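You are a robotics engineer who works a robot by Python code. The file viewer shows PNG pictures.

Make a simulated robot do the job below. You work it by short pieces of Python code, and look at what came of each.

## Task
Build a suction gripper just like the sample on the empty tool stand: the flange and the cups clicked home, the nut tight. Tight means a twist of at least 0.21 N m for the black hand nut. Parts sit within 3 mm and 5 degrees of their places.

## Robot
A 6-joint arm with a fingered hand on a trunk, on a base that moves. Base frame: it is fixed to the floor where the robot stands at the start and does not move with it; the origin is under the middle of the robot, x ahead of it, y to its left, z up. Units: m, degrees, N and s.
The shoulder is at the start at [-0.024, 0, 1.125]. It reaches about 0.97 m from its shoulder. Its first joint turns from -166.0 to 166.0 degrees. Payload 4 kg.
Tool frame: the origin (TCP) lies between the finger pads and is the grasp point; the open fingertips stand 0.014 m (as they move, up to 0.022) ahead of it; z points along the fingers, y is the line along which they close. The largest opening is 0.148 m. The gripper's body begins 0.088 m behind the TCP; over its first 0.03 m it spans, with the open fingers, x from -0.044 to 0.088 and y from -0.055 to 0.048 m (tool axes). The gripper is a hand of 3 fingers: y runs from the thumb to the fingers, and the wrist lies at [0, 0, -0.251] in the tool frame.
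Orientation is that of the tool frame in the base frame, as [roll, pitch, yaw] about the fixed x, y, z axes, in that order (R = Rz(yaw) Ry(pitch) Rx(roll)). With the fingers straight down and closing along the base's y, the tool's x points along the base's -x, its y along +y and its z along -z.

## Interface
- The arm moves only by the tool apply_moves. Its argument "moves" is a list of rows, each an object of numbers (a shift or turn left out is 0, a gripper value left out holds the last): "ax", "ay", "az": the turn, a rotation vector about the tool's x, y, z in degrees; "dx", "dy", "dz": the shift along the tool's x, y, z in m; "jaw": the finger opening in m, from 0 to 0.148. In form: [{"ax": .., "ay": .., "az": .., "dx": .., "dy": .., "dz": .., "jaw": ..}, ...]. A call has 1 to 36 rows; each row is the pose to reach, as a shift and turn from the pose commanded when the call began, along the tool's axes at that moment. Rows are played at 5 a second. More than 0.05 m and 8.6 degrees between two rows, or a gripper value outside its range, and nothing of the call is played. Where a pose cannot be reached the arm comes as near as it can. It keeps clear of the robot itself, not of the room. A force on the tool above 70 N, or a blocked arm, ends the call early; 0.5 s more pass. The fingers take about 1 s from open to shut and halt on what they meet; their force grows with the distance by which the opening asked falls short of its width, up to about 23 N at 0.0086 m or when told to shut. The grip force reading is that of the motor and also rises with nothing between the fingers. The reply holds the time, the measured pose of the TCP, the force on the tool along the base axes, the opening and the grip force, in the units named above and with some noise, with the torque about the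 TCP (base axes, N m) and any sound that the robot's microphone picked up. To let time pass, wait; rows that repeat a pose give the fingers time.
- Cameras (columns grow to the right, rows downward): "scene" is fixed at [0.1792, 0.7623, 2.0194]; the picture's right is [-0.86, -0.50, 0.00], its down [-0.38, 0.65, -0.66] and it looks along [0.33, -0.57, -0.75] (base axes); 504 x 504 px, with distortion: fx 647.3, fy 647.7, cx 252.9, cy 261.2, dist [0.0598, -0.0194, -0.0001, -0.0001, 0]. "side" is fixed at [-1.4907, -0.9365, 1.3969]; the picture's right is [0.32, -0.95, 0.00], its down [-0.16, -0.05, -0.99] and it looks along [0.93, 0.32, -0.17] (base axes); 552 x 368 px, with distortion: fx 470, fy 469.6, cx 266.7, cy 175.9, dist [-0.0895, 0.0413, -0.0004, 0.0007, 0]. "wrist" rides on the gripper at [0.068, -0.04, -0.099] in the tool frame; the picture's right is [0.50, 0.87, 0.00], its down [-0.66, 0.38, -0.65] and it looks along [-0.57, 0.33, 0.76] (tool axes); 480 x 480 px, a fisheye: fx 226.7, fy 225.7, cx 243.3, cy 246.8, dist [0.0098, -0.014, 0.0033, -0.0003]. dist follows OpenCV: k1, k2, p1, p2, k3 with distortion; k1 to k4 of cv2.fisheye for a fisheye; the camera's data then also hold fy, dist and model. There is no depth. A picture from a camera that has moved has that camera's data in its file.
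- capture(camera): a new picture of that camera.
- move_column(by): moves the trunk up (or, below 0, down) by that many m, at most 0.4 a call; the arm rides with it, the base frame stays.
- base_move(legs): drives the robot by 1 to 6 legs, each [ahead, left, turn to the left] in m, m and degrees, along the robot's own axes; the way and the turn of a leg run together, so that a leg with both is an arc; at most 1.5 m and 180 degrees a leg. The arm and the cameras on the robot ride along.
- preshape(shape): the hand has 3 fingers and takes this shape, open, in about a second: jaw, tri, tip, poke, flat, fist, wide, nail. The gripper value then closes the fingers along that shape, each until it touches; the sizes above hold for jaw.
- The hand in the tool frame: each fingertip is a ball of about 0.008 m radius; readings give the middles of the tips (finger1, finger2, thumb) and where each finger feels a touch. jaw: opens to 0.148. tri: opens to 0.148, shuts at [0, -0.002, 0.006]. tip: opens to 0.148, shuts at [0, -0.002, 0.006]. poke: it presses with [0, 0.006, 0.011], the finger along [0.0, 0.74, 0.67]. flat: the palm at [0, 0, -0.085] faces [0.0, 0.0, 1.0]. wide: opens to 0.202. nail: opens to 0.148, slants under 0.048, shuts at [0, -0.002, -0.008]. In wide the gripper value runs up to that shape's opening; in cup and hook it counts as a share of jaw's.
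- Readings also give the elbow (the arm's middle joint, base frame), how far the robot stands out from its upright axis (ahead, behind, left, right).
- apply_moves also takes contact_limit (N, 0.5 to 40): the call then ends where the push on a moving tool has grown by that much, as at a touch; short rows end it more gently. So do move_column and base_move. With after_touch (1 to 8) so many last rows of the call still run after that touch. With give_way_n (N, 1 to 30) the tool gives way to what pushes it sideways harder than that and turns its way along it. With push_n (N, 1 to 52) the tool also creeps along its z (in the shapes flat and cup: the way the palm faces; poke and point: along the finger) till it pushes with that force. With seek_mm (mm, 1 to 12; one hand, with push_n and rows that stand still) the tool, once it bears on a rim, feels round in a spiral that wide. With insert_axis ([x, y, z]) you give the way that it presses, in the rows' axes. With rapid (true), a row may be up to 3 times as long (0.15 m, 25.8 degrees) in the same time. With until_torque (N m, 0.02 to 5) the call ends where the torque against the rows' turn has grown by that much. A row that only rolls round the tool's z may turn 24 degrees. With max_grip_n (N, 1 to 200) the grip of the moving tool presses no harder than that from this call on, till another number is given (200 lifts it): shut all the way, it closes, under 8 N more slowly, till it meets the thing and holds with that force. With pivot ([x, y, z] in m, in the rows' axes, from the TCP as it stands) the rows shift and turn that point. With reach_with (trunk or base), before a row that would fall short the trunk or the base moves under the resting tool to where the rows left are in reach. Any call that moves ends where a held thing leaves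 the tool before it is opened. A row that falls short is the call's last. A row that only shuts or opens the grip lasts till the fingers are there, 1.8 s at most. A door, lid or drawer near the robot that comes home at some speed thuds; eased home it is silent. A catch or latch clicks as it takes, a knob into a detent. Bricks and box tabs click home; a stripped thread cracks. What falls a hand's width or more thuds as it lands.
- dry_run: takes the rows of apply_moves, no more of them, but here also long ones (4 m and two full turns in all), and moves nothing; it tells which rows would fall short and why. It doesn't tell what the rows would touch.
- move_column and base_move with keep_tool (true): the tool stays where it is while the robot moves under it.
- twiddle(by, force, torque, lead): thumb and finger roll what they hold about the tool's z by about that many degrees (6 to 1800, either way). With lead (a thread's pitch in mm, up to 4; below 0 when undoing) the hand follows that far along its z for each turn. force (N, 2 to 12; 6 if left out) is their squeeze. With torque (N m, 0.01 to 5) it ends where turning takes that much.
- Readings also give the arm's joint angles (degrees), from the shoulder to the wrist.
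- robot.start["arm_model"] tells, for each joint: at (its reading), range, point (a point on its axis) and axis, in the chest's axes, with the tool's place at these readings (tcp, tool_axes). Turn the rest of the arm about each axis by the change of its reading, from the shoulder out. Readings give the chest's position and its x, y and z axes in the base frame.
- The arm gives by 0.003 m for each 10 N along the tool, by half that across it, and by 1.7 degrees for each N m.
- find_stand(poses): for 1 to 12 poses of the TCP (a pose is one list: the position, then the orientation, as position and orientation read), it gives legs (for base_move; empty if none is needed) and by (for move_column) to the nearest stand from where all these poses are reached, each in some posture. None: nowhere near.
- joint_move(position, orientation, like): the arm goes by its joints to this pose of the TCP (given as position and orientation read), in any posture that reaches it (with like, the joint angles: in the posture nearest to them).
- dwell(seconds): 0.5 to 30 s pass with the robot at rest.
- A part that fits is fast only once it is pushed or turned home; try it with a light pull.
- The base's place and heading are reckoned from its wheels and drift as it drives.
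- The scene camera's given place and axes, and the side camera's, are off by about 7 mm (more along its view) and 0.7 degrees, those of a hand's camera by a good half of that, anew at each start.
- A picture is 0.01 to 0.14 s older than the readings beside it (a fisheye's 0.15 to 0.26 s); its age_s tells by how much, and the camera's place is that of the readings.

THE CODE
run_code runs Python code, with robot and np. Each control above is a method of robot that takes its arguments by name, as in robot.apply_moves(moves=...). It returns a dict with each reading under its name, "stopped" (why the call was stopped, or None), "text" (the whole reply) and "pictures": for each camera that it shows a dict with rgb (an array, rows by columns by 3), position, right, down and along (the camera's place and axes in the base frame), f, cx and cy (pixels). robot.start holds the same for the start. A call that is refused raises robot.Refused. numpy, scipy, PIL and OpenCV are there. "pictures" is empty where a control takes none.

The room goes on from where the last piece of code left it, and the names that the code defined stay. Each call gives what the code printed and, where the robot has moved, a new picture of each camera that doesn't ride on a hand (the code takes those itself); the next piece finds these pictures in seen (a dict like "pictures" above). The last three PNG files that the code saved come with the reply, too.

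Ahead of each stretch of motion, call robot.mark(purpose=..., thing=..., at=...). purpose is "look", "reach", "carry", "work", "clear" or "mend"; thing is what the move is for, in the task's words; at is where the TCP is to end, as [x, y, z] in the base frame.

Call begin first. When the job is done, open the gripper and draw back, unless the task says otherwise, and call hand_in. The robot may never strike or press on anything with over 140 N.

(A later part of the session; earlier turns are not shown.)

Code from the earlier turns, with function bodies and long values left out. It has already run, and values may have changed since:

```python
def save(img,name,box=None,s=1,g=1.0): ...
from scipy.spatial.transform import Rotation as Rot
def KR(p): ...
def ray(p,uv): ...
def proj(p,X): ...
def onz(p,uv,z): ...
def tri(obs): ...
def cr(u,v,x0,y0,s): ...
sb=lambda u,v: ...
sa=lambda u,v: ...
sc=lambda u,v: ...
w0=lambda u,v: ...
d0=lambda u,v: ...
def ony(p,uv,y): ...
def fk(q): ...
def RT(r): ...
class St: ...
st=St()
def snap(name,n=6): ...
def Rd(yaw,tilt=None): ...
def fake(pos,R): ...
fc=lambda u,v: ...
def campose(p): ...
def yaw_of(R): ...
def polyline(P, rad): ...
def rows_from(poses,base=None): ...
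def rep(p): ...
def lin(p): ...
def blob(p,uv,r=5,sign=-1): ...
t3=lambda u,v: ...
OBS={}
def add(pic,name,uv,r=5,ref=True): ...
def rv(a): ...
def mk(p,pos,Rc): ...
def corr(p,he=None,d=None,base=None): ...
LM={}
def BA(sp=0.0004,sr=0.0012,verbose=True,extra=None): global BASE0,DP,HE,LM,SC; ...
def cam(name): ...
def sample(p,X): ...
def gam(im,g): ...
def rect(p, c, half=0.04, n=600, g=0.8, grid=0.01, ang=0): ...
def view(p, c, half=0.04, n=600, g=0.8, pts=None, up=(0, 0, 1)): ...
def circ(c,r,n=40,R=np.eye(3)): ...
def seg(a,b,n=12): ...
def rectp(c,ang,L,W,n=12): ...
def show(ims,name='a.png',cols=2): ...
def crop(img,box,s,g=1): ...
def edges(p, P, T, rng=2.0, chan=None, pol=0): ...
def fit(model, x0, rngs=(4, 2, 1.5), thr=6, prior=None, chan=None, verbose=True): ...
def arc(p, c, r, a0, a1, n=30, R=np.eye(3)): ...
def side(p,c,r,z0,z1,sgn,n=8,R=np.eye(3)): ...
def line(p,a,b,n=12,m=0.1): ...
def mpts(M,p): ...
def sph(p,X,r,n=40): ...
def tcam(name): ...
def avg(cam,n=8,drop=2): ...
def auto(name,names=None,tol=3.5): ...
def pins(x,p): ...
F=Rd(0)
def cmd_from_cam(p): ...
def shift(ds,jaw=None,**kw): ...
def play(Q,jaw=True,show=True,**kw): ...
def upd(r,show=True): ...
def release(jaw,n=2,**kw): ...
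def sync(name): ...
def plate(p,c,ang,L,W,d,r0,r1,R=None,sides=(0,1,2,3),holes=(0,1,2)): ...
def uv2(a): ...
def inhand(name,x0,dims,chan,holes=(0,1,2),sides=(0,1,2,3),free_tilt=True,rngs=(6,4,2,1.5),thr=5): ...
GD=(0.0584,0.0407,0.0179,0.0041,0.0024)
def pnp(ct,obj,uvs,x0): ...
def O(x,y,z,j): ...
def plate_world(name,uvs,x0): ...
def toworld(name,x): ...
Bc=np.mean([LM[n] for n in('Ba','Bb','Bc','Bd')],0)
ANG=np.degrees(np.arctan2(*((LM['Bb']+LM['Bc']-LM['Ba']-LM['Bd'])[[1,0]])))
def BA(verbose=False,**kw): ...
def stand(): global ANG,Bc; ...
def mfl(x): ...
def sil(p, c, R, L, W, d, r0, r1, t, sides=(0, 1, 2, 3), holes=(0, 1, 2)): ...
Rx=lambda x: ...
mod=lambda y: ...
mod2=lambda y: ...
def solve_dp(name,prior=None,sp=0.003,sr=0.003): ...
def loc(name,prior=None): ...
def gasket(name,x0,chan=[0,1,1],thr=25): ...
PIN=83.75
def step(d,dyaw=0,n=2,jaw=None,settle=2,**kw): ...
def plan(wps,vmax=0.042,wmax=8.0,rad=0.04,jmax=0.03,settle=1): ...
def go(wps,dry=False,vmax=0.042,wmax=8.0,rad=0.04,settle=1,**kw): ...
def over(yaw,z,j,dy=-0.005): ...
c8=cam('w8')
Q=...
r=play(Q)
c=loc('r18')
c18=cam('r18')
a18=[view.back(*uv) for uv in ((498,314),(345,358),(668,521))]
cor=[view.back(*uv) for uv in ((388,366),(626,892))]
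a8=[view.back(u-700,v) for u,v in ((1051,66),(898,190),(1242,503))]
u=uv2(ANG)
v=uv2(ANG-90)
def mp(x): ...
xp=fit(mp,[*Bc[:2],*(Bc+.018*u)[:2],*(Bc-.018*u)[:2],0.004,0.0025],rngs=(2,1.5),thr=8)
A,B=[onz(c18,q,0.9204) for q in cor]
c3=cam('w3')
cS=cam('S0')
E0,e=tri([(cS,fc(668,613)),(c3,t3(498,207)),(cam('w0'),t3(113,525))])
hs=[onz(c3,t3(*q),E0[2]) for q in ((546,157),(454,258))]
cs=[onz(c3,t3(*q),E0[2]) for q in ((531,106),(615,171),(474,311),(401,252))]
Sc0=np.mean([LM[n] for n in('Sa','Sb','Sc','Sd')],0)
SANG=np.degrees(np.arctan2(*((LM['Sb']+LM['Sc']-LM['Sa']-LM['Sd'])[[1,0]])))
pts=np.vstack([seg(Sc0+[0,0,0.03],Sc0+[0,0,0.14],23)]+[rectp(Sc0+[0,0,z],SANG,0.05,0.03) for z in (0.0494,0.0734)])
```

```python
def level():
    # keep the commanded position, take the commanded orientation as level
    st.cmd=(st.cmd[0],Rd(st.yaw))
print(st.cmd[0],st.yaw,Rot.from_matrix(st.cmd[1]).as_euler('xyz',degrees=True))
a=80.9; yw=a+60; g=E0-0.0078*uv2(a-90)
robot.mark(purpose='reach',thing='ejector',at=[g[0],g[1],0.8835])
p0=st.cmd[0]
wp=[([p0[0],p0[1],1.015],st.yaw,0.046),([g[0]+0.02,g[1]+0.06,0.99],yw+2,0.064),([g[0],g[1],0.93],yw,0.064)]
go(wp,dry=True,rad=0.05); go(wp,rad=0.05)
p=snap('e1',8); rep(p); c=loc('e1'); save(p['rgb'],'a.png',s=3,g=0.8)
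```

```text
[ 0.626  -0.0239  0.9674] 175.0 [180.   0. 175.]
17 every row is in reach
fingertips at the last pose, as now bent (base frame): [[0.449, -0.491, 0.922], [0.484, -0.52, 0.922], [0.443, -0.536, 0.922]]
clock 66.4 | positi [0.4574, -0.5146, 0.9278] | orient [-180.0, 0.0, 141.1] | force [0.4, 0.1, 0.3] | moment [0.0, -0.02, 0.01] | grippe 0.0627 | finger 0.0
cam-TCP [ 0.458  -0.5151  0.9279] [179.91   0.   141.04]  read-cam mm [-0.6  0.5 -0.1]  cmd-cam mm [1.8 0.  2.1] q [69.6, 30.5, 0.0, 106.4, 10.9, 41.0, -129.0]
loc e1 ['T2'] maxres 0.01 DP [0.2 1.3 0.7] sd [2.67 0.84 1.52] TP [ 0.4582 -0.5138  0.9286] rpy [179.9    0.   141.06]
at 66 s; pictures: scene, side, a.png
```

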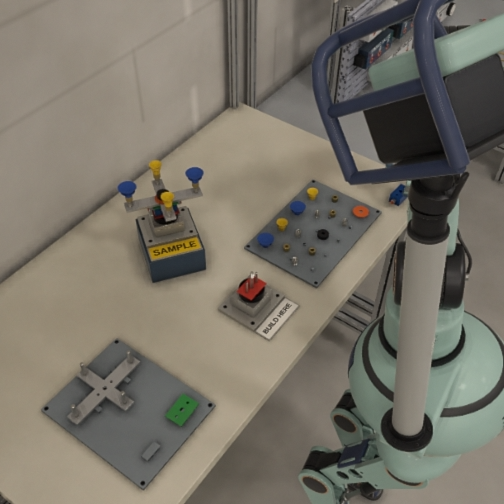

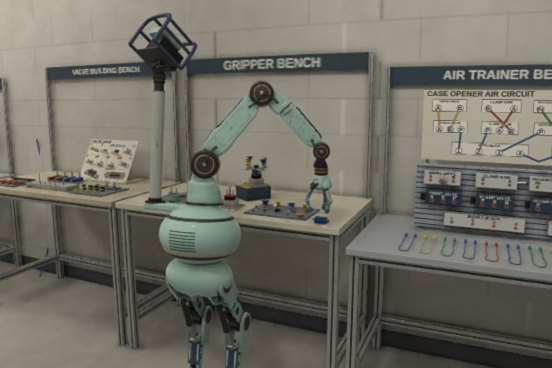

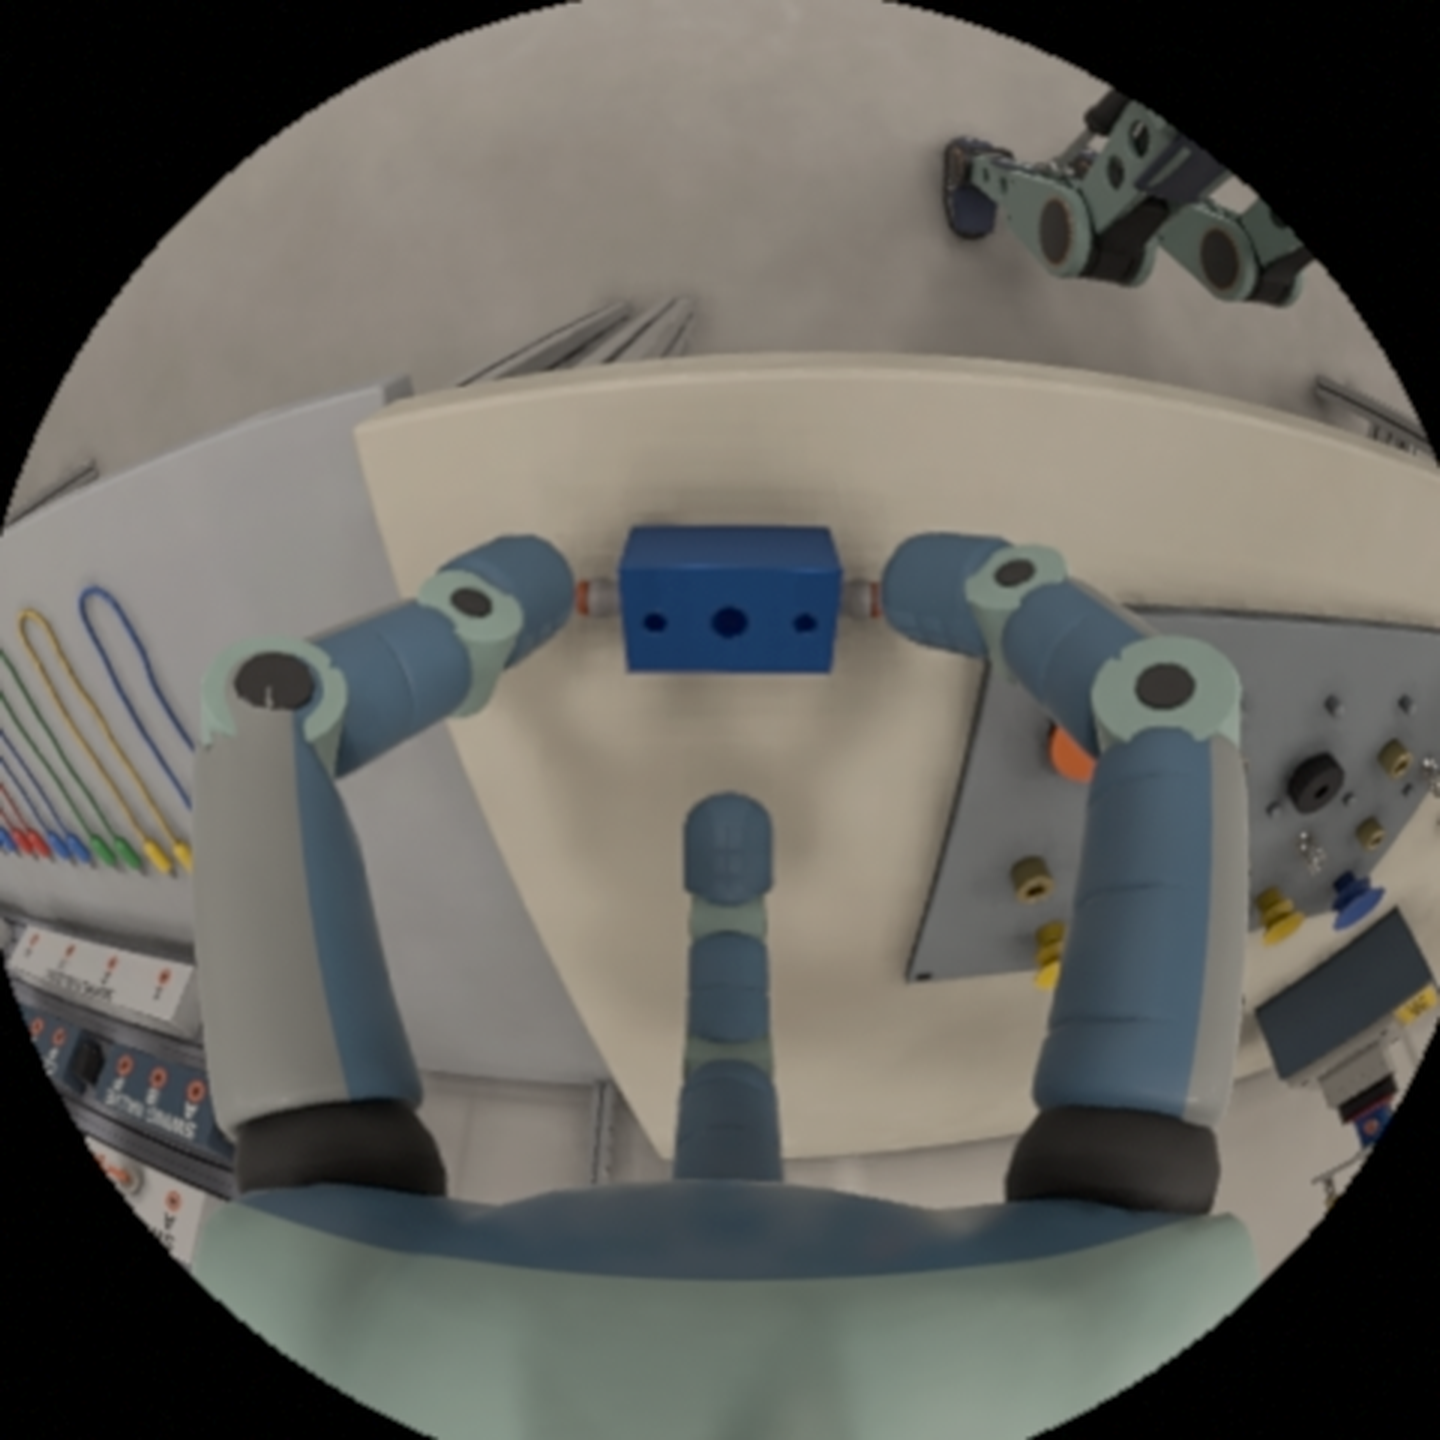

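```python
def block(p,c,R,L,W,H,d,r0,r1,part=(0.06,)):
    c=np.array(c,float); u,v,n=R.T
    if (p['position']-c)@v<0: v=-v; 
    M=[line(p,c-u*L/2-v*W/2,c+u*L/2-v*W/2,24,0.05),line(p,c-u*L/2+v*W/2-n*H,c+u*L/2+v*W/2-n*H,20,0.1),line(p,c-u*L/2+v*W/2,c+u*L/2+v*W/2,16,0.1)]
    for s in (1,-1):
        M+=[line(p,c+s*u*L/2-v*W/2,c+s*u*L/2+v*W/2,14,0.08),line(p,c+s*u*L/2+v*W/2,c+s*u*L/2+v*W/2-n*H,8,0.1)]
    M+=[arc(p,c+o*u,r,0,345,20,R) for o,r in ((0,r0),(d,r1),(-d,r1))]
    return M
ct=tcam('e1')
mod=lambda y:block(ct,y[:3],rv([0,0,y[3]]),y[4],y[5],y[6],0.018,y[7],y[8])
x0=[*(-0.0095*uv2(30))[:2],-0.042,np.radians(120),0.052,0.030,0.024,0.0046,0.003]
y=fit(mod,x0,rngs=(4,2,1.5),thr=6); print(y[:3]*1e3,np.degrees(y[3]),y[4:]*1e3); EJ=y
cw,a=toworld('e1',y); print(cw,a%180)
show([view(ct,y[:3],0.045,900,0.6,mpts(mod(y),ct))],cols=1)
```

```text
fit n 164 med|r| 0.1 inl 0.98 [-0.0076 -0.0042 -0.0421  2.088   0.0519  0.0296  0.0257  0.0043  0.0026]
[ -7.5728  -4.2037 -42.0546] 119.63094721384496 [51.8804 29.616  25.7418  4.2714  2.5951]
[ 0.4668 -0.5152  0.8865] 80.68879672998423
at 66 s; pictures: a.png
```

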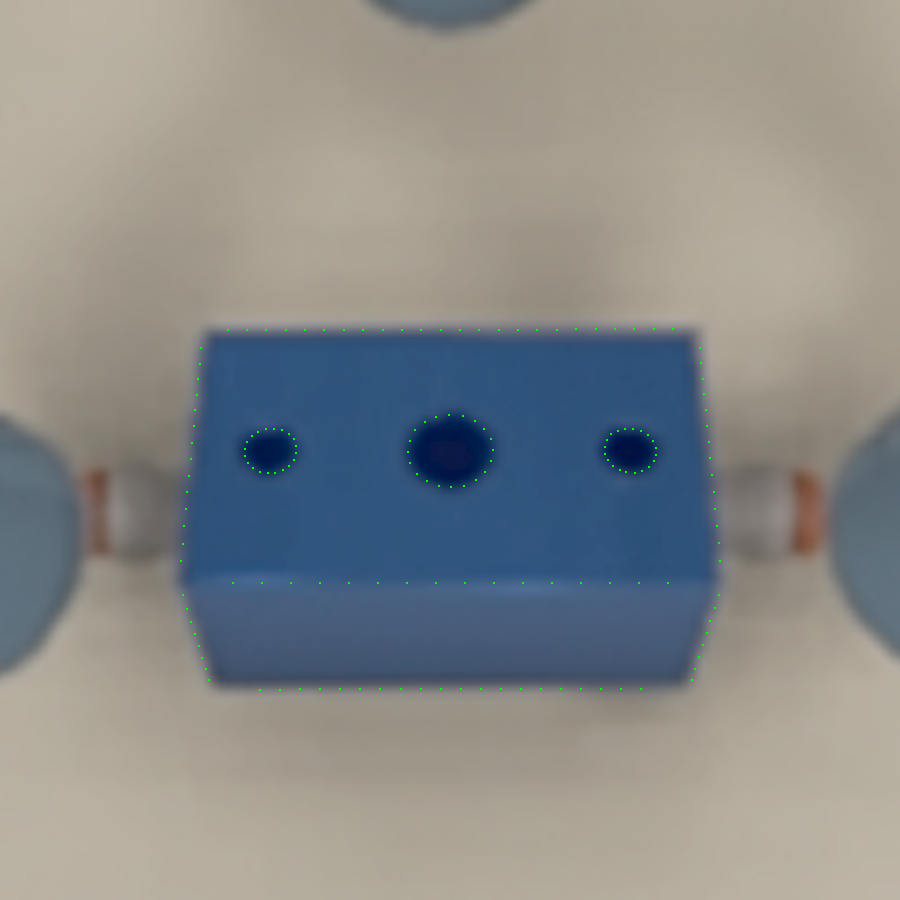

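```python
def t2w(v): return st.cmd[1]@F@np.array(v,float)
g=st.cmd[0]+t2w(y[:3]+0.0078*uv2(30))+[0,0,-0.004]; yw=st.yaw-0.3; print(g)
robot.mark(purpose='reach',thing='ejector',at=g.tolist())
Q=plan([(g,yw,0.060)],vmax=0.02,settle=0)
Q=np.vstack([Q,[[*g,yw,j] for j in (0.052,0.046,0.036,0.036)]])
r=play(Q,max_grip_n=15); print(r['fingertips'])
p=snap('e2',6); rep(p); ct=tcam('e2')
def ejfit(name,x0):
    ct=tcam(name); mod=lambda y:block(ct,y[:3],Rx(y),0.0519,0.0296,0.0255,0.018,0.0043,0.0026)
    y=fit(mod,x0[:6],rngs=(5,3,2,1.5),thr=6,prior=lambda y:y[4:6]/0.03); cw,a=toworld(name,y)
    print('in hand',(y[:3]*1e3).round(2),np.degrees(y[3:6]).round(2),'world',cw,a%180)
    return y,cw,a,view(ct,y[:3],0.045,800,0.6,mpts(mod(y),ct))
y,cw,a,im=ejfit('e2',[*(-0.0078*uv2(30))[:2],0.004,np.radians(120),0,0]); show([im],cols=1)
```

```text
[ 0.4607 -0.5154  0.8839]
clock 69.6 | positi [0.4594, -0.5155, 0.8809] | orient [179.8, -0.1, 140.5] | force [-0.2, 0.2, 1.5] | moment [0.03, -0.01, 0.02] | grippe 0.0376 | finger 5.0
    {'mean force': [-0.13, -0.21, -0.05], 'touch': [[0.0129, 0.0117, 0.0038], [-0.0209, 0.0128, 0.0064], [-0.0042, -0.0191, 0.004]]}
[[0.0179, 0.0083, 0.0028], [-0.0263, 0.0158, 0.0054], [-0.0001, -0.0224, 0.0035]]
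cam-TCP [ 0.4585 -0.5148  0.8811] [179.96  -0.02 140.49]  read-cam mm [ 0.9 -0.7 -0.2]  cmd-cam mm [ 2.1 -0.5  2.8] q [68.8, 35.6, 0.0, 106.9, 12.3, 35.4, -129.5]
fit n 138 med|r| 0.11 inl 0.89 [-0.0076 -0.0047  0.0063  2.1502  0.0245 -0.0331]
in hand [-7.64 -4.73  6.28] [123.2   1.4  -1.9] world [ 0.4674 -0.5161  0.8874] 83.68643382481002
at 70 s; pictures: scene, side, a.png
```

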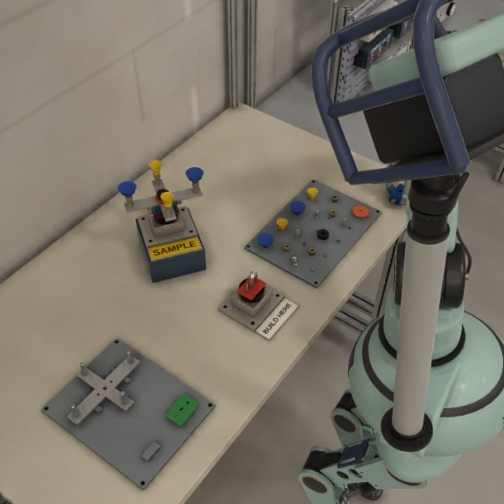

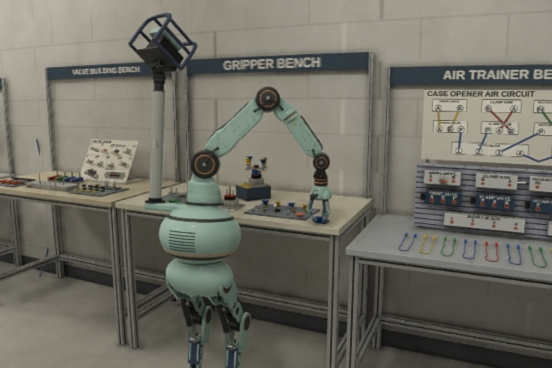

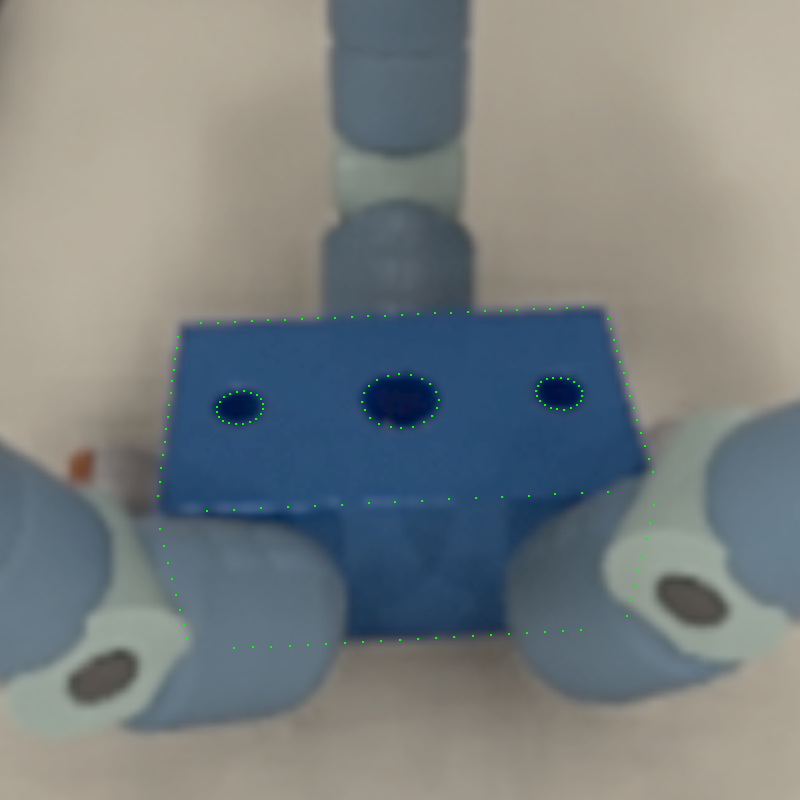

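```python
yw=PIN+180-np.degrees(y[3]); t=Bc-Rd(yw)@F@y[:3]+[0.0009,0,0]
robot.mark(purpose='carry',thing='ejector',at=[t[0],t[1],0.940])
p0=st.cmd[0]
wp=[([p0[0],p0[1],0.985],yw,0.036),([t[0]-0.01,t[1]-0.03,1.02],yw,0.036),([t[0],t[1],0.9985],yw,0.036)]
st.jaw=0.036
go(wp,rad=0.05,vmax=0.036,settle=2); print(st.r['fingertips'])
p=snap('e3',8); rep(p); c=loc('e3'); y,cw,a,im=ejfit('e3',y); show([im],cols=1); save(p['rgb'],'b.png',s=2,g=0.8)
```

```text
clock 74.2 | positi [0.6172, -0.0188, 0.9979] | orient [-180.0, 0.0, 140.4] | force [-0.4, 0.0, -0.2] | moment [0.01, 0.02, -0.01] | grippe 0.0377 | finger 6.9
    {'touch': [[0.0137, 0.0122, 0.0055], [-0.0207, 0.0106, 0.0061], [-0.0056, -0.02, 0.0055]]}
[[0.0202, 0.0091, 0.0035], [-0.0262, 0.0138, 0.0052], [-0.0003, -0.024, 0.0037]]
cam-TCP [ 0.6166 -0.0173  0.9981] [179.95  -0.08 140.47]  read-cam mm [ 0.6 -1.5 -0.2]  cmd-cam mm [ 1.  -0.4  0.4] q [-7.5, 0.1, 0.0, 132.8, -1.4, 39.6, -42.1]
loc e3 ['Ba', 'Bb', 'Sa', 'T4'] maxres 0.08 DP [-0.2 -0.5 -0.4] sd [0.21 0.34 0.29] TP [ 0.6164 -0.0178  0.9977] rpy [179.8   -0.05 140.39]
fit n 139 med|r| 0.17 inl 0.95 [-0.0078 -0.0035  0.0053  2.1254  0.0207 -0.0061]
in hand [-7.79 -3.53  5.31] [121.78   1.18  -0.35] world [ 0.6246 -0.0201  1.003 ] 82.16410141260565
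at 74 s; pictures: scene, side, a.png, b.png
```

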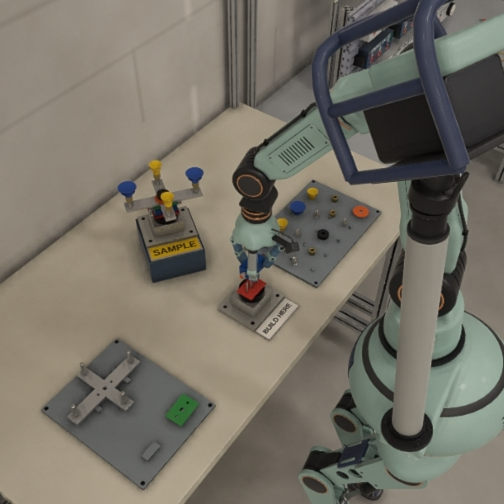

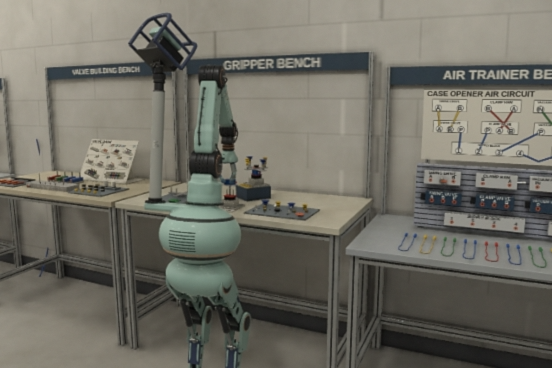

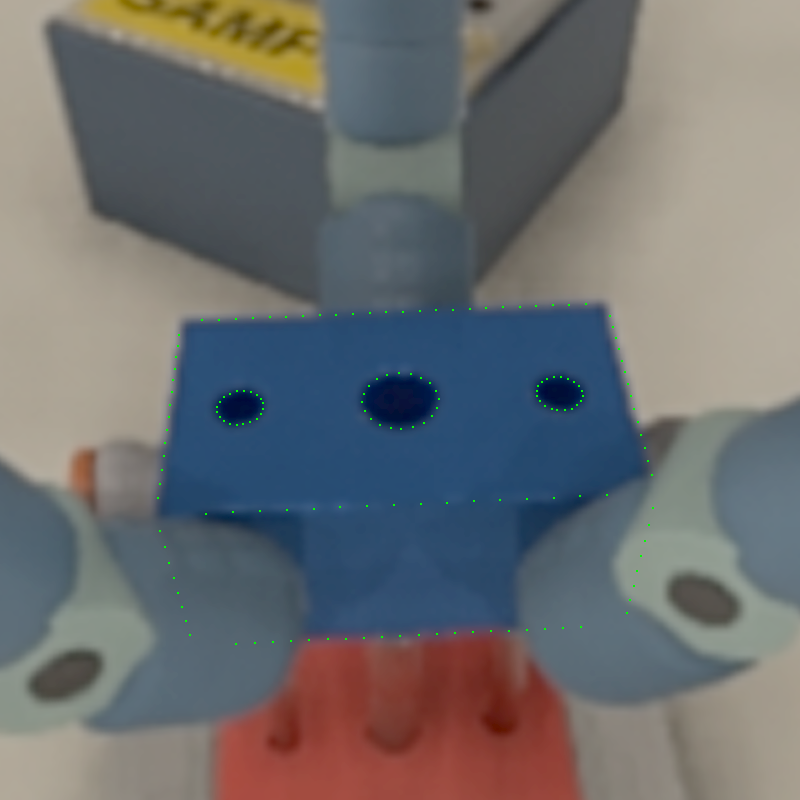

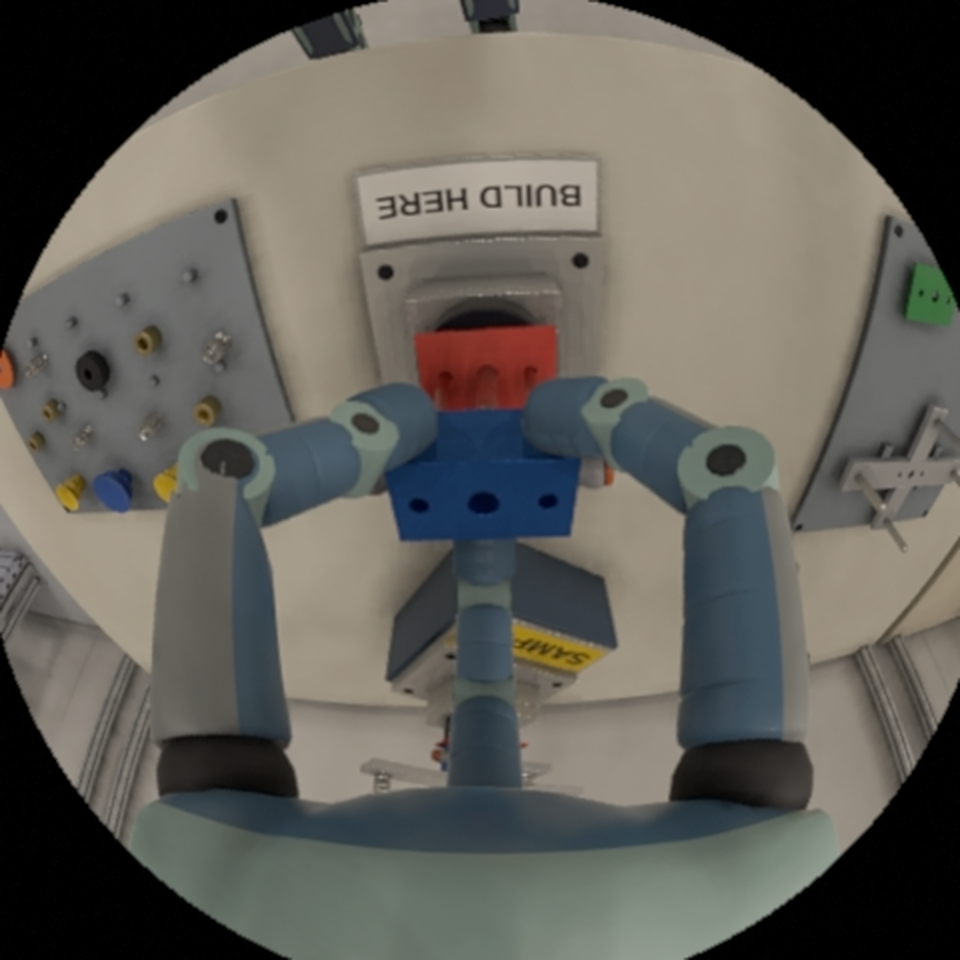

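```python
def block2(p,c,R,L=0.0519,W=0.0296,H=0.0255,d=0.018,r0=0.0043,r1=0.0026,holes=True):
    c=np.array(c,float); u,v,n=R.T
    if (p['position']-c)@v<0: v=-v
    M=[line(p,c-u*L/2-v*W/2,c+u*L/2-v*W/2,30,0.04),line(p,c-u*.011+v*W/2-n*H,c+u*.011+v*W/2-n*H,14,0.0),line(p,c-u*L/2+v*W/2,c+u*L/2+v*W/2,16,0.15)]
    for s in (1,-1): M+=[line(p,c+s*u*L/2-v*W/2,c+s*u*L/2+v*W*0.3,20,0.05)]
    if holes: M+=[arc(p,c+o*u,r,0,345,24,R) for o,r in ((0,r0),(d,r1),(-d,r1))]
    return M
def ejfit(name,x0,holes=True):
    ct=tcam(name); mod=lambda y:block2(ct,y[:3],Rx(y),holes=holes)
    y=fit(mod,x0[:6],rngs=(3,2,1.5),thr=6,prior=lambda y:y[4:6]/0.05); cw,a=toworld(name,y)
    Rw=cam(name)['TR']@F@Rx(y); b=cw-Rw[:,2]*0.0255
    print('in hand',(y[:3]*1e3).round(2),np.degrees(y[3:6]).round(2),'top',cw,'bottom',b,'need',((Bc-b)[:2]*1e3).round(2),'yaw %.2f'%(PIN-a%180),'normal',Rw[:,2])
    return y,b,Rw,view(ct,y[:3],0.045,800,0.6,mpts(mod(y),ct))
add('e3','Ua',w0(898,231),3.5); add('e3','Sb',w0(557,685),2.5); add('e3','Sd',w0(409,691),2.5); del OBS[('e3','Sa')]
s,sd=solve_dp('e3'); print(s.fun.round(1),DP['e3'],sd); c=cam('e3'); print(c['TP'],Rot.from_matrix(c['TR']).as_euler('xyz',degrees=True))
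y,b,Rw,im=ejfit('e3',y); show([im],cols=1)
```

```text
[-0.7  0.4  0.1  0.7  0.4 -0.8 -0.  -0.4  0.4 -0.2 -0.2  0.1 -0.1 -0.1 -0.2 -0.1 -0.5  0.1] [-0.0002 -0.0002 -0.0006 -0.0003 -0.0015  0.0002] [0.0001 0.0002 0.0002 0.0011 0.0009 0.0005]
[ 0.6164 -0.0174  0.9975] [179.9067  -0.0029 140.4818]
fit n 168 med|r| 0.12 inl 0.94 [-0.0079 -0.0036  0.0052  2.1238  0.0223 -0.0059]
in hand [-7.87 -3.6   5.2 ] [121.69   1.28  -0.34] top [ 0.6248 -0.0197  1.0027] bottom [ 0.6243 -0.02    0.9772] need [1.3  1.07] yaw 1.58 normal [0.0177 0.0122 0.9998]
at 74 s; pictures: a.png
```

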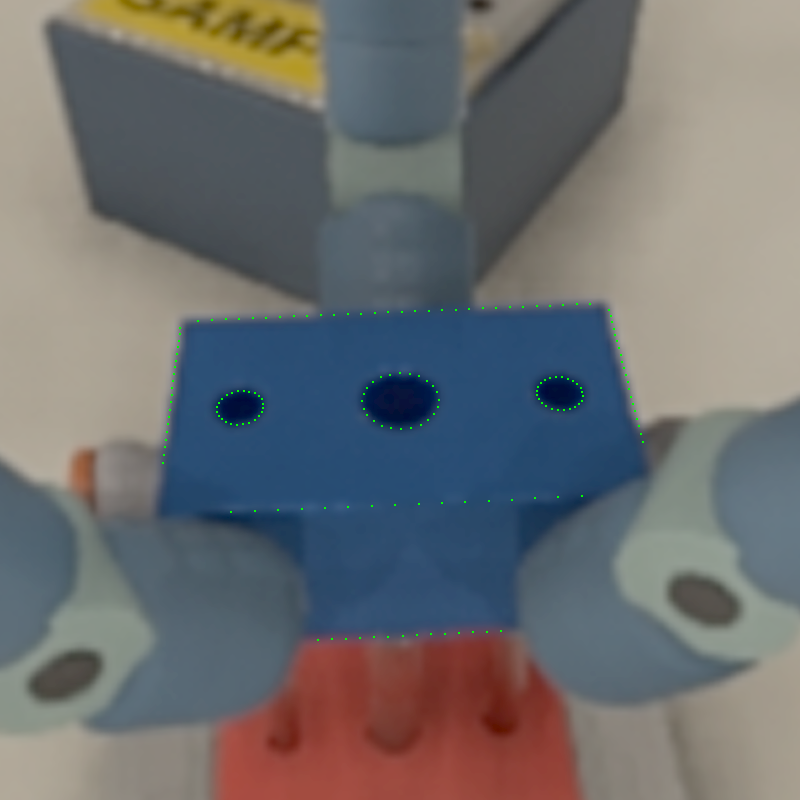

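```python
def moveR(p,R,n=2,settle=2,jaw=None,**kw):
    p0,R0=st.cmd; a=Rot.from_matrix(R@R0.T).as_rotvec(); f=np.r_[np.linspace(0,1,n+1)[1:],np.ones(settle)]
    r=robot.apply_moves(moves=rows_from([(p0+(p-p0)*k,rv(a*k)@R0,jaw) for k in f]),**kw); upd(r)
    st.cmd=(np.array(p),R); yy=yaw_of(R); st.yaw=st.yaw+(yy-st.yaw+180)%360-180
    if r['stopped']: st.cmd=RT(r)
    return r
def correction(name,b,Rw,tp,tyaw=None,tilt=True):
    c=cam(name); n=Rw[:,2]; dR=rv(np.cross(n,[0,0,1])) if tilt else np.eye(3)
    if tyaw is not None:
        u=dR@Rw[:,0]; d=(tyaw-np.degrees(np.arctan2(u[1],u[0]))+90)%180-90; dR=rv([0,0,np.radians(d)])@dR
    return np.array(tp)+dR@(c['TP']-b)+(st.cmd[0]-c['TP']), dR@st.cmd[1]
def down(ds,xy=(0,0),dR=None,jaw=None,**kw):
    # straight down by the distances ds (m), orientation kept
    p0,R0=st.cmd; R=R0 if dR is None else dR@R0; P=np.array([p0+[xy[0],xy[1],-d] for d in ds])
    r=robot.apply_moves(moves=rows_from([(q,R,jaw) for q in P]),**kw); upd(r); st.cmd=(P[-1],R)
    if r['stopped']:
        if "on the row's line" in r['stopped']: st.cmd=(np.r_[P[-1][:2],r['position'][2]+0.0008],R)
        else: st.cmd=RT(r)
    return r
pn,Rn=correction('e3',b,Rw,[Bc[0],Bc[1],0.9735],PIN); print(pn-st.cmd[0])
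moveR(pn,Rn)
p=snap('e4',8); rep(p); c=loc('e4'); y,b,Rw,im=ejfit('e4',y); show([im],cols=1)
```

```text
[ 0.0009  0.0006 -0.0038]
clock 75.5 | positi [0.6168, -0.0183, 0.9943] | orient [178.6, 0.4, 142.1] | force [0.1, 0.5, -1.0] | moment [0.02, -0.01, 0.0] | grippe 0.0374 | finger 6.1
    {'mean force': [0.26, -0.04, -1.18], 'touch': [[0.0141, 0.0122, 0.0036], [-0.0211, 0.0106, 0.0057], [-0.0055, -0.0201, 0.0049]]}
cam-TCP [ 0.6169 -0.0174  0.9936] [178.63   0.56 142.23]  read-cam mm [-0.1 -0.9  0.7]  cmd-cam mm [1.5 0.2 1. ] q [-7.0, 0.1, 0.0, 133.8, -0.3, 37.3, -45.3]
loc e4 ['Ba', 'Bb', 'Sa', 'T4'] maxres 0.08 DP [ 1.   0.2 -0.4] sd [0.2  0.33 0.28] TP [ 0.6179 -0.0172  0.9933] rpy [178.53   0.57 142.23]
fit n 165 med|r| 0.11 inl 0.93 [-0.0083 -0.0039  0.0047  2.0928  0.0429 -0.0072]
in hand [-8.25 -3.92  4.7 ] [119.91   2.46  -0.41] top [ 0.6267 -0.0192  0.9982] bottom [ 0.6265 -0.0196  0.9727] need [-0.9   0.68] yaw 1.61 normal [0.0084 0.0153 0.9998]
at 75 s; pictures: scene, side, a.png
```

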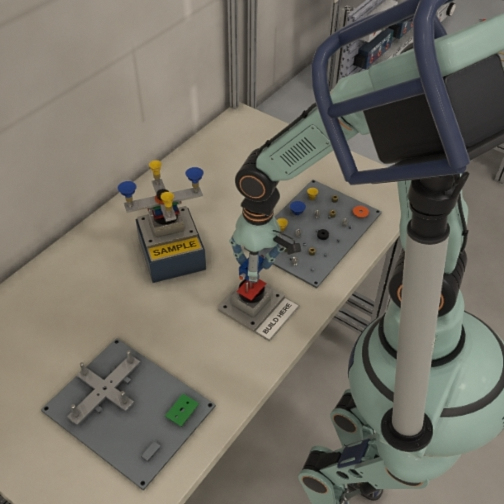

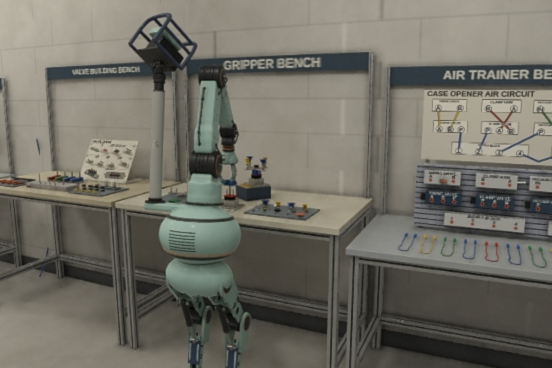

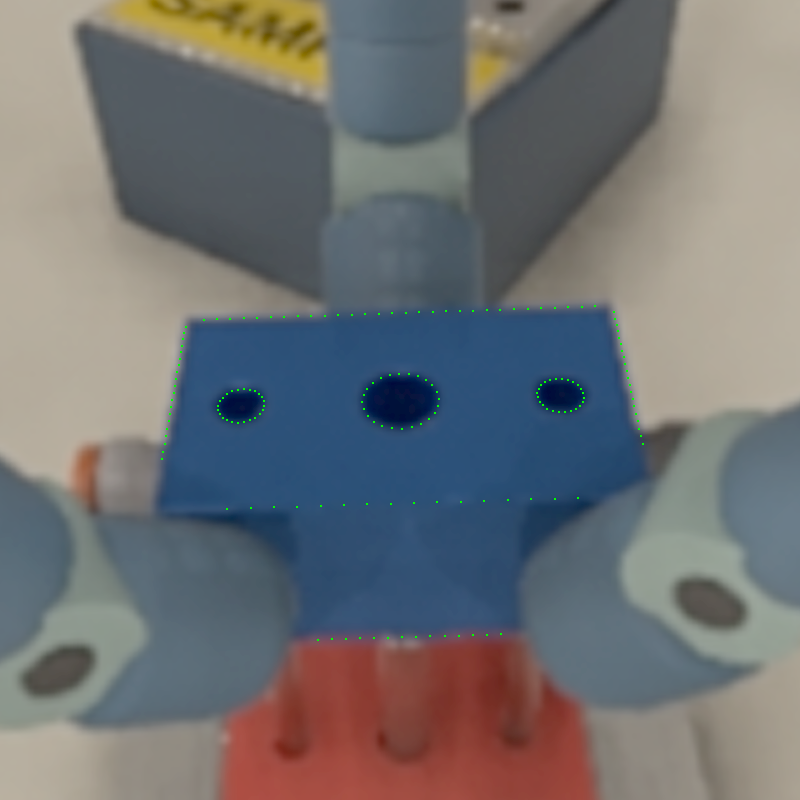

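```python
print(st.r['fingertips'])
robot.mark(purpose='carry',thing='ejector',at=[0.6175,-0.017,0.941])
dR=rv([0,0,np.radians(1.6)])
r=down([0.0,0.0015,0.003,0.005,0.008,0.011,0.013,0.0135,0.0135],xy=(-0.0007,0.0005),dR=dR,contact_limit=3.5); st.yaw+=1.6; print(r['fingertips'])
p=snap('e5',8); rep(p); c=loc('e5'); y,b,Rw,im=ejfit('e5',y); show([im],cols=1)
```

```text
[[0.0191, 0.0078, 0.0046], [-0.0262, 0.0138, 0.0052], [-0.0001, -0.0227, 0.0043]]
clock 77.8 | positi [0.6167, -0.0177, 0.9807] | orient [178.6, 0.4, 143.7] | force [-0.6, 0.3, -1.3] | moment [0.02, 0.01, -0.01] | grippe 0.0381 | finger 6.4
    {'touch': [[0.0144, 0.0118, 0.0044], [-0.0209, 0.0113, 0.0059], [-0.0051, -0.0218, 0.0053]]}
[[0.0198, 0.0092, 0.0042], [-0.0262, 0.0138, 0.0052], [0.0002, -0.0242, 0.0055]]
cam-TCP [ 0.6176 -0.017   0.9812] [178.53   0.49 143.77]  read-cam mm [-0.9 -0.7 -0.5]  cmd-cam mm [ 0.2  0.4 -0.1] q [-7.1, 1.8, 0.0, 134.7, -0.3, 34.8, -46.7]
loc e5 ['Ba', 'Bb', 'Sa', 'T4'] maxres 0.08 DP [-0.2  0.6 -1.1] sd [0.17 0.28 0.25] TP [ 0.6173 -0.0164  0.9801] rpy [178.52   0.47 143.74]
fit n 170 med|r| 0.2 inl 0.89 [-0.0076 -0.0038  0.0046  2.1144  0.0383 -0.0006]
in hand [-7.55 -3.75  4.63] [121.15   2.19  -0.04] top [ 0.6256 -0.0179  0.9849] bottom [ 0.6255 -0.0183  0.9594] need [ 0.08 -0.61] yaw -1.14 normal [0.0012 0.0146 0.9999]
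at 78 s; pictures: scene, side, a.png
```

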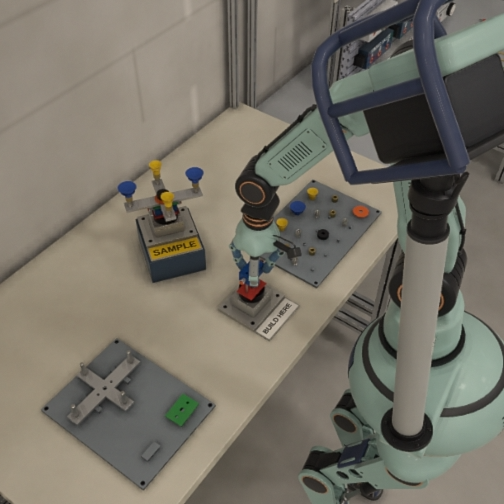

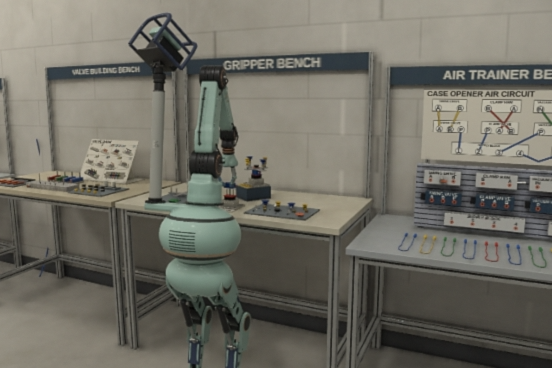

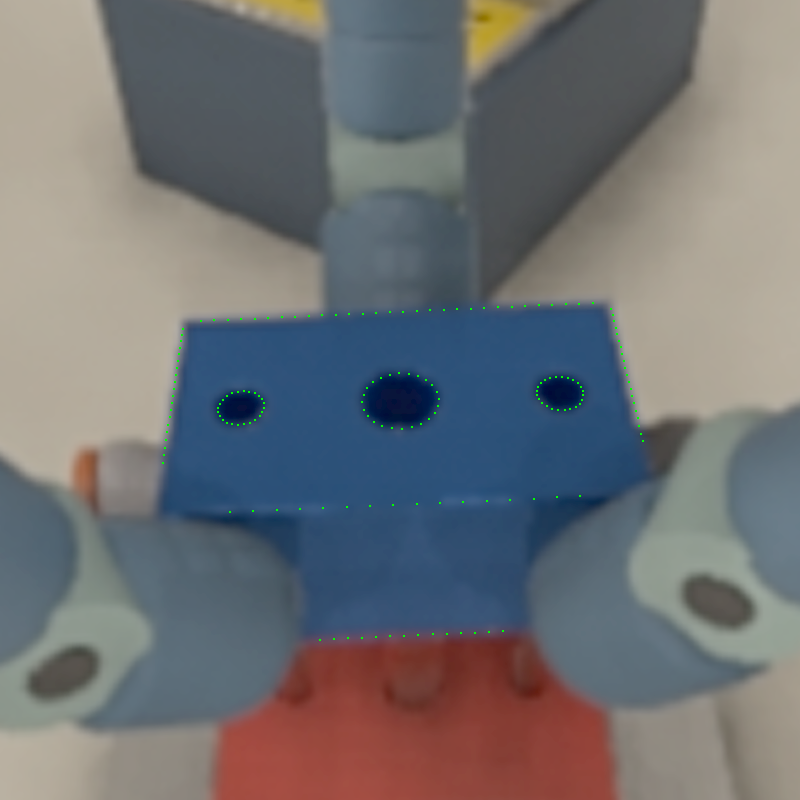

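```python
r=down([0.001,0.003,0.0045,0.006,0.008,0.011,0.016,0.021,0.026,0.031,0.035,0.038,0.040,0.042],xy=(0,-0.0004),dR=rv([0,0,np.radians(-0.9)]),contact_limit=4); st.yaw-=0.9; print(r['fingertips'])
p=snap('e6',8); rep(p); c=loc('e6'); y,b,Rw,im=ejfit('e6',y); show([im],cols=1)
```

```text
clock 81.1 | positi [0.6165, -0.0167, 0.942] | orient [178.6, 0.4, 142.7] | force [0.0, 0.0, -0.2] | moment [0.02, 0.03, 0.05] | grippe 0.0395 | finger 3.9
    {'touch': [[0.0132, 0.0133, 0.0046], [-0.0222, 0.0109, 0.0055], [-0.006, -0.0217, 0.0047]]}
   STOP: stopped in row 14: the force on the tool changed by as much as was asked; the commanded pose now lies on the row's line, as far along as the tool got
[[0.0196, 0.0095, 0.0036], [-0.0262, 0.0138, 0.0052], [0.0006, -0.0248, 0.0032]]
cam-TCP [ 0.6159 -0.0168  0.9425] [178.59   0.39 142.83]  read-cam mm [ 0.6  0.1 -0.5]  cmd-cam mm [ 1.9 -0.2  0.3] q [-6.9, 7.2, 0.0, 136.6, -0.3, 27.4, -46.0]
loc e6 ['Ba', 'Bb', 'T1', 'T4'] maxres 0.41 DP [ 1.2 -0.5 -1.4] sd [0.18 0.21 0.26] TP [ 0.6171 -0.0173  0.9411] rpy [178.45   0.33 142.87]
fit n 164 med|r| 0.19 inl 0.85 [-0.0081 -0.0035  0.0052  2.1044  0.0102 -0.0044]
in hand [-8.15 -3.49  5.16] [120.57   0.59  -0.25] top [ 0.6255 -0.0195  0.9464] bottom [ 0.6258 -0.0192  0.9209] need [-0.23  0.29] yaw 0.31 normal [-0.0112 -0.0127  0.9999]
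at 81 s; pictures: scene, side, a.png
```

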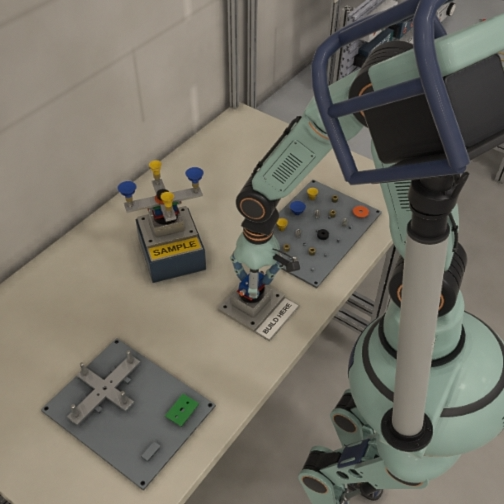

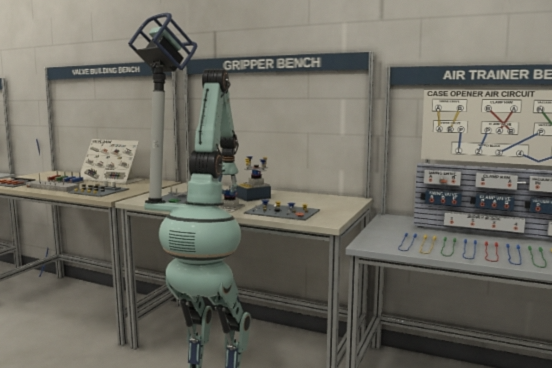

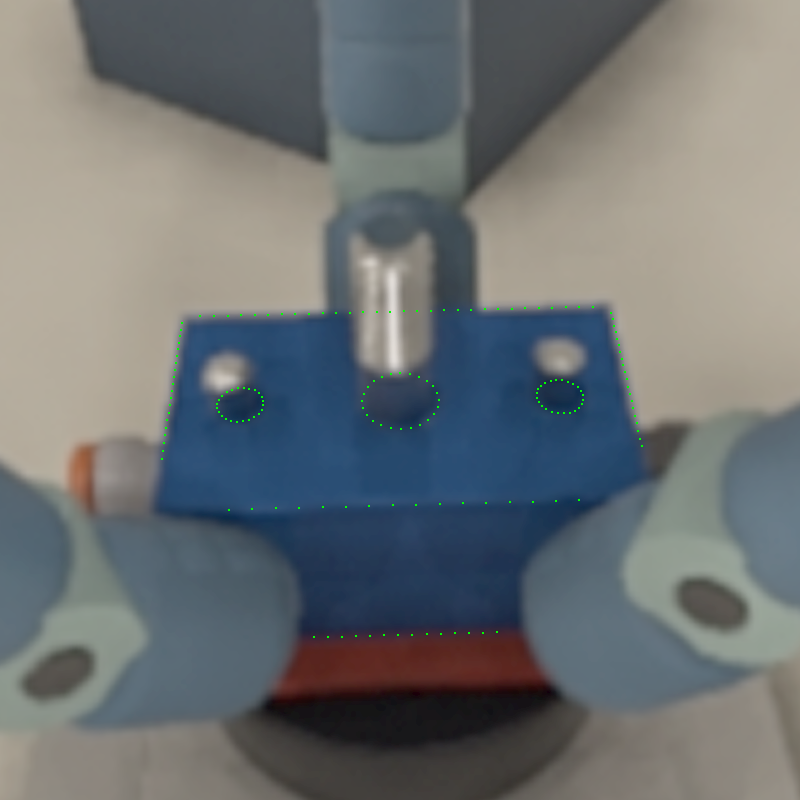

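```python
robot.mark(purpose='clear',thing='ejector',at=[0.617,-0.017,1.0])
release(0.062,2)
p0=st.cmd[0]; a=np.degrees(Ggreen[3]); g=Ggreen[:3]-0.004*uv2(a); yw=a+90
go([([p0[0],p0[1],0.990],st.yaw,0.064)],vmax=0.03,settle=0)
robot.mark(purpose='reach',thing='green gasket',at=[g[0],g[1],0.882])
go([([p0[0],p0[1]+0.03,1.012],st.yaw+6,0.066),([g[0],g[1]-0.04,0.975],yw-2,0.068),([g[0],g[1],0.912],yw,0.068)],rad=0.05,settle=2)
p=snap('g1',8); rep(p); c=loc('g1')
x,im=inhand('g1',[0,-0.004,-0.034,np.pi/2],GD,[-1,1,0],free_tilt=False); show([im],cols=1); print(toworld('g1',x))
```

```text
clock 82.7 | positi [0.6164, -0.0168, 0.942] | orient [178.6, 0.4, 142.6] | force [0.0, 0.4, -0.1] | moment [-0.01, 0.0, -0.01] | grippe 0.061 | finger 0.0
    {'mean force': [-0.2, -0.21, 0.37]}
clock 83.9 | positi [0.6168, -0.018, 0.9892] | orient [179.8, -0.2, 142.7] | force [-0.4, -0.1, 0.3] | moment [0.0, 0.01, 0.02] | grippe 0.0634 | finger 0.1
clock 86.5 | positi [0.6057, 0.2814, 0.9133] | orient [-179.9, 0.2, 177.3] | force [0.5, -0.6, -0.2] | moment [0.0, 0.01, -0.01] | grippe 0.0668 | finger 0.0
cam-TCP [0.6037 0.2823 0.911 ] [179.93   0.17 177.23]  read-cam mm [ 2.  -0.9  2.3]  cmd-cam mm [ 2.  -0.1  1. ] q [-47.5, 27.5, 0.0, 111.2, -9.7, 36.5, -32.5]
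loc g1 ['Ua'] maxres 0.00 DP [ 1.8 -0.2  0.4] sd [0.64 0.2  2.95] TP [0.6054 0.2821 0.9113] rpy [179.93   0.17 177.23]
fit n 138 med|r| 0.11 inl 0.92 [ 0.0006 -0.0048 -0.0336  1.5724 -0.     -0.    ]
in hand mm [  0.6202  -4.77   -33.5968] ang 90.09 tilt [-0. -0.]
(array([0.6051, 0.2869, 0.8777]), np.float64(267.320835030459))
at 87 s; pictures: scene, side, a.png
```

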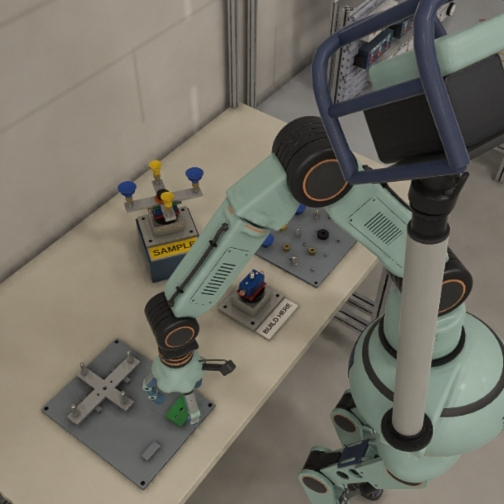

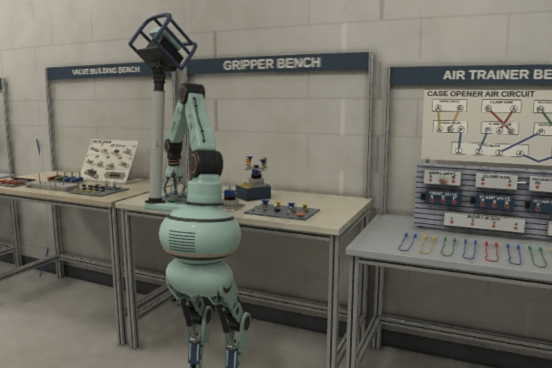

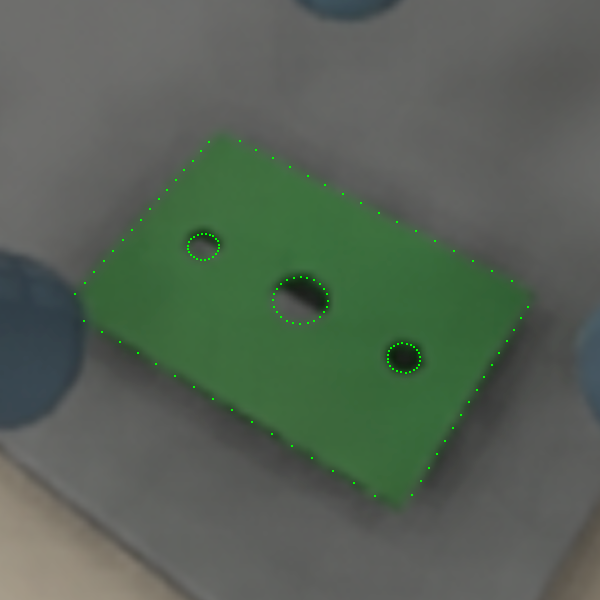

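```python
g=st.cmd[0]+t2w([0.0024,-0.0017,0]); yw=st.yaw
robot.mark(purpose='reach',thing='green gasket',at=[g[0],g[1],0.882])
Q=np.array([[g[0],g[1],z,yw,j] for z,j in ((0.906,0.068),(0.896,0.066),(0.888,0.064),(0.8840,0.062),(0.8823,0.060),(0.8818,0.057),(0.8818,0.054),(0.8818,0.052),(0.8818,0.050),(0.8818,0.048),(0.8818,0.046),(0.8818,0.0455),(0.8818,0.0455))])
r=play(Q,max_grip_n=4); print(r['fingertips'])
p=snap('g2',6); rep(p)
x,im=inhand('g2',[0,-0.003,-0.003,np.pi/2],GD,[-1,1,0]); show([im,rect(tcam('g2'),x[:3],0.045)])
```

```text
clock 89.5 | positi [0.603, 0.2834, 0.8838] | orient [-179.9, 0.2, 177.3] | force [0.5, -0.5, 2.5] | moment [0.04, -0.02, 0.0] | grippe 0.049 | finger 4.0
    {'mean force': [0.06, 0.12, 1.8], 'touch': [[0.0216, 0.0147, 0.0065], [-0.0217, 0.0146, 0.0083], [0.0, -0.0243, 0.0049]]}
[[0.026, 0.0151, 0.0053], [-0.0259, 0.0144, 0.0053], [-0.0001, -0.0319, 0.0055]]
cam-TCP [0.6023 0.284  0.8812] [179.87   0.25 177.34]  read-cam mm [ 0.7 -0.6  2.6]  cmd-cam mm [ 1.  -0.   0.6] q [-47.5, 31.0, 0.0, 111.6, -10.7, 32.5, -31.2]
fit n 129 med|r| 0.2 inl 0.86 [-0.0005 -0.0035 -0.0033  1.6273 -0.0037 -0.0021]
in hand mm [-0.4956 -3.4984 -3.3025] ang 93.24 tilt [-0.21 -0.12]
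at 90 s; pictures: scene, side, a.png
```

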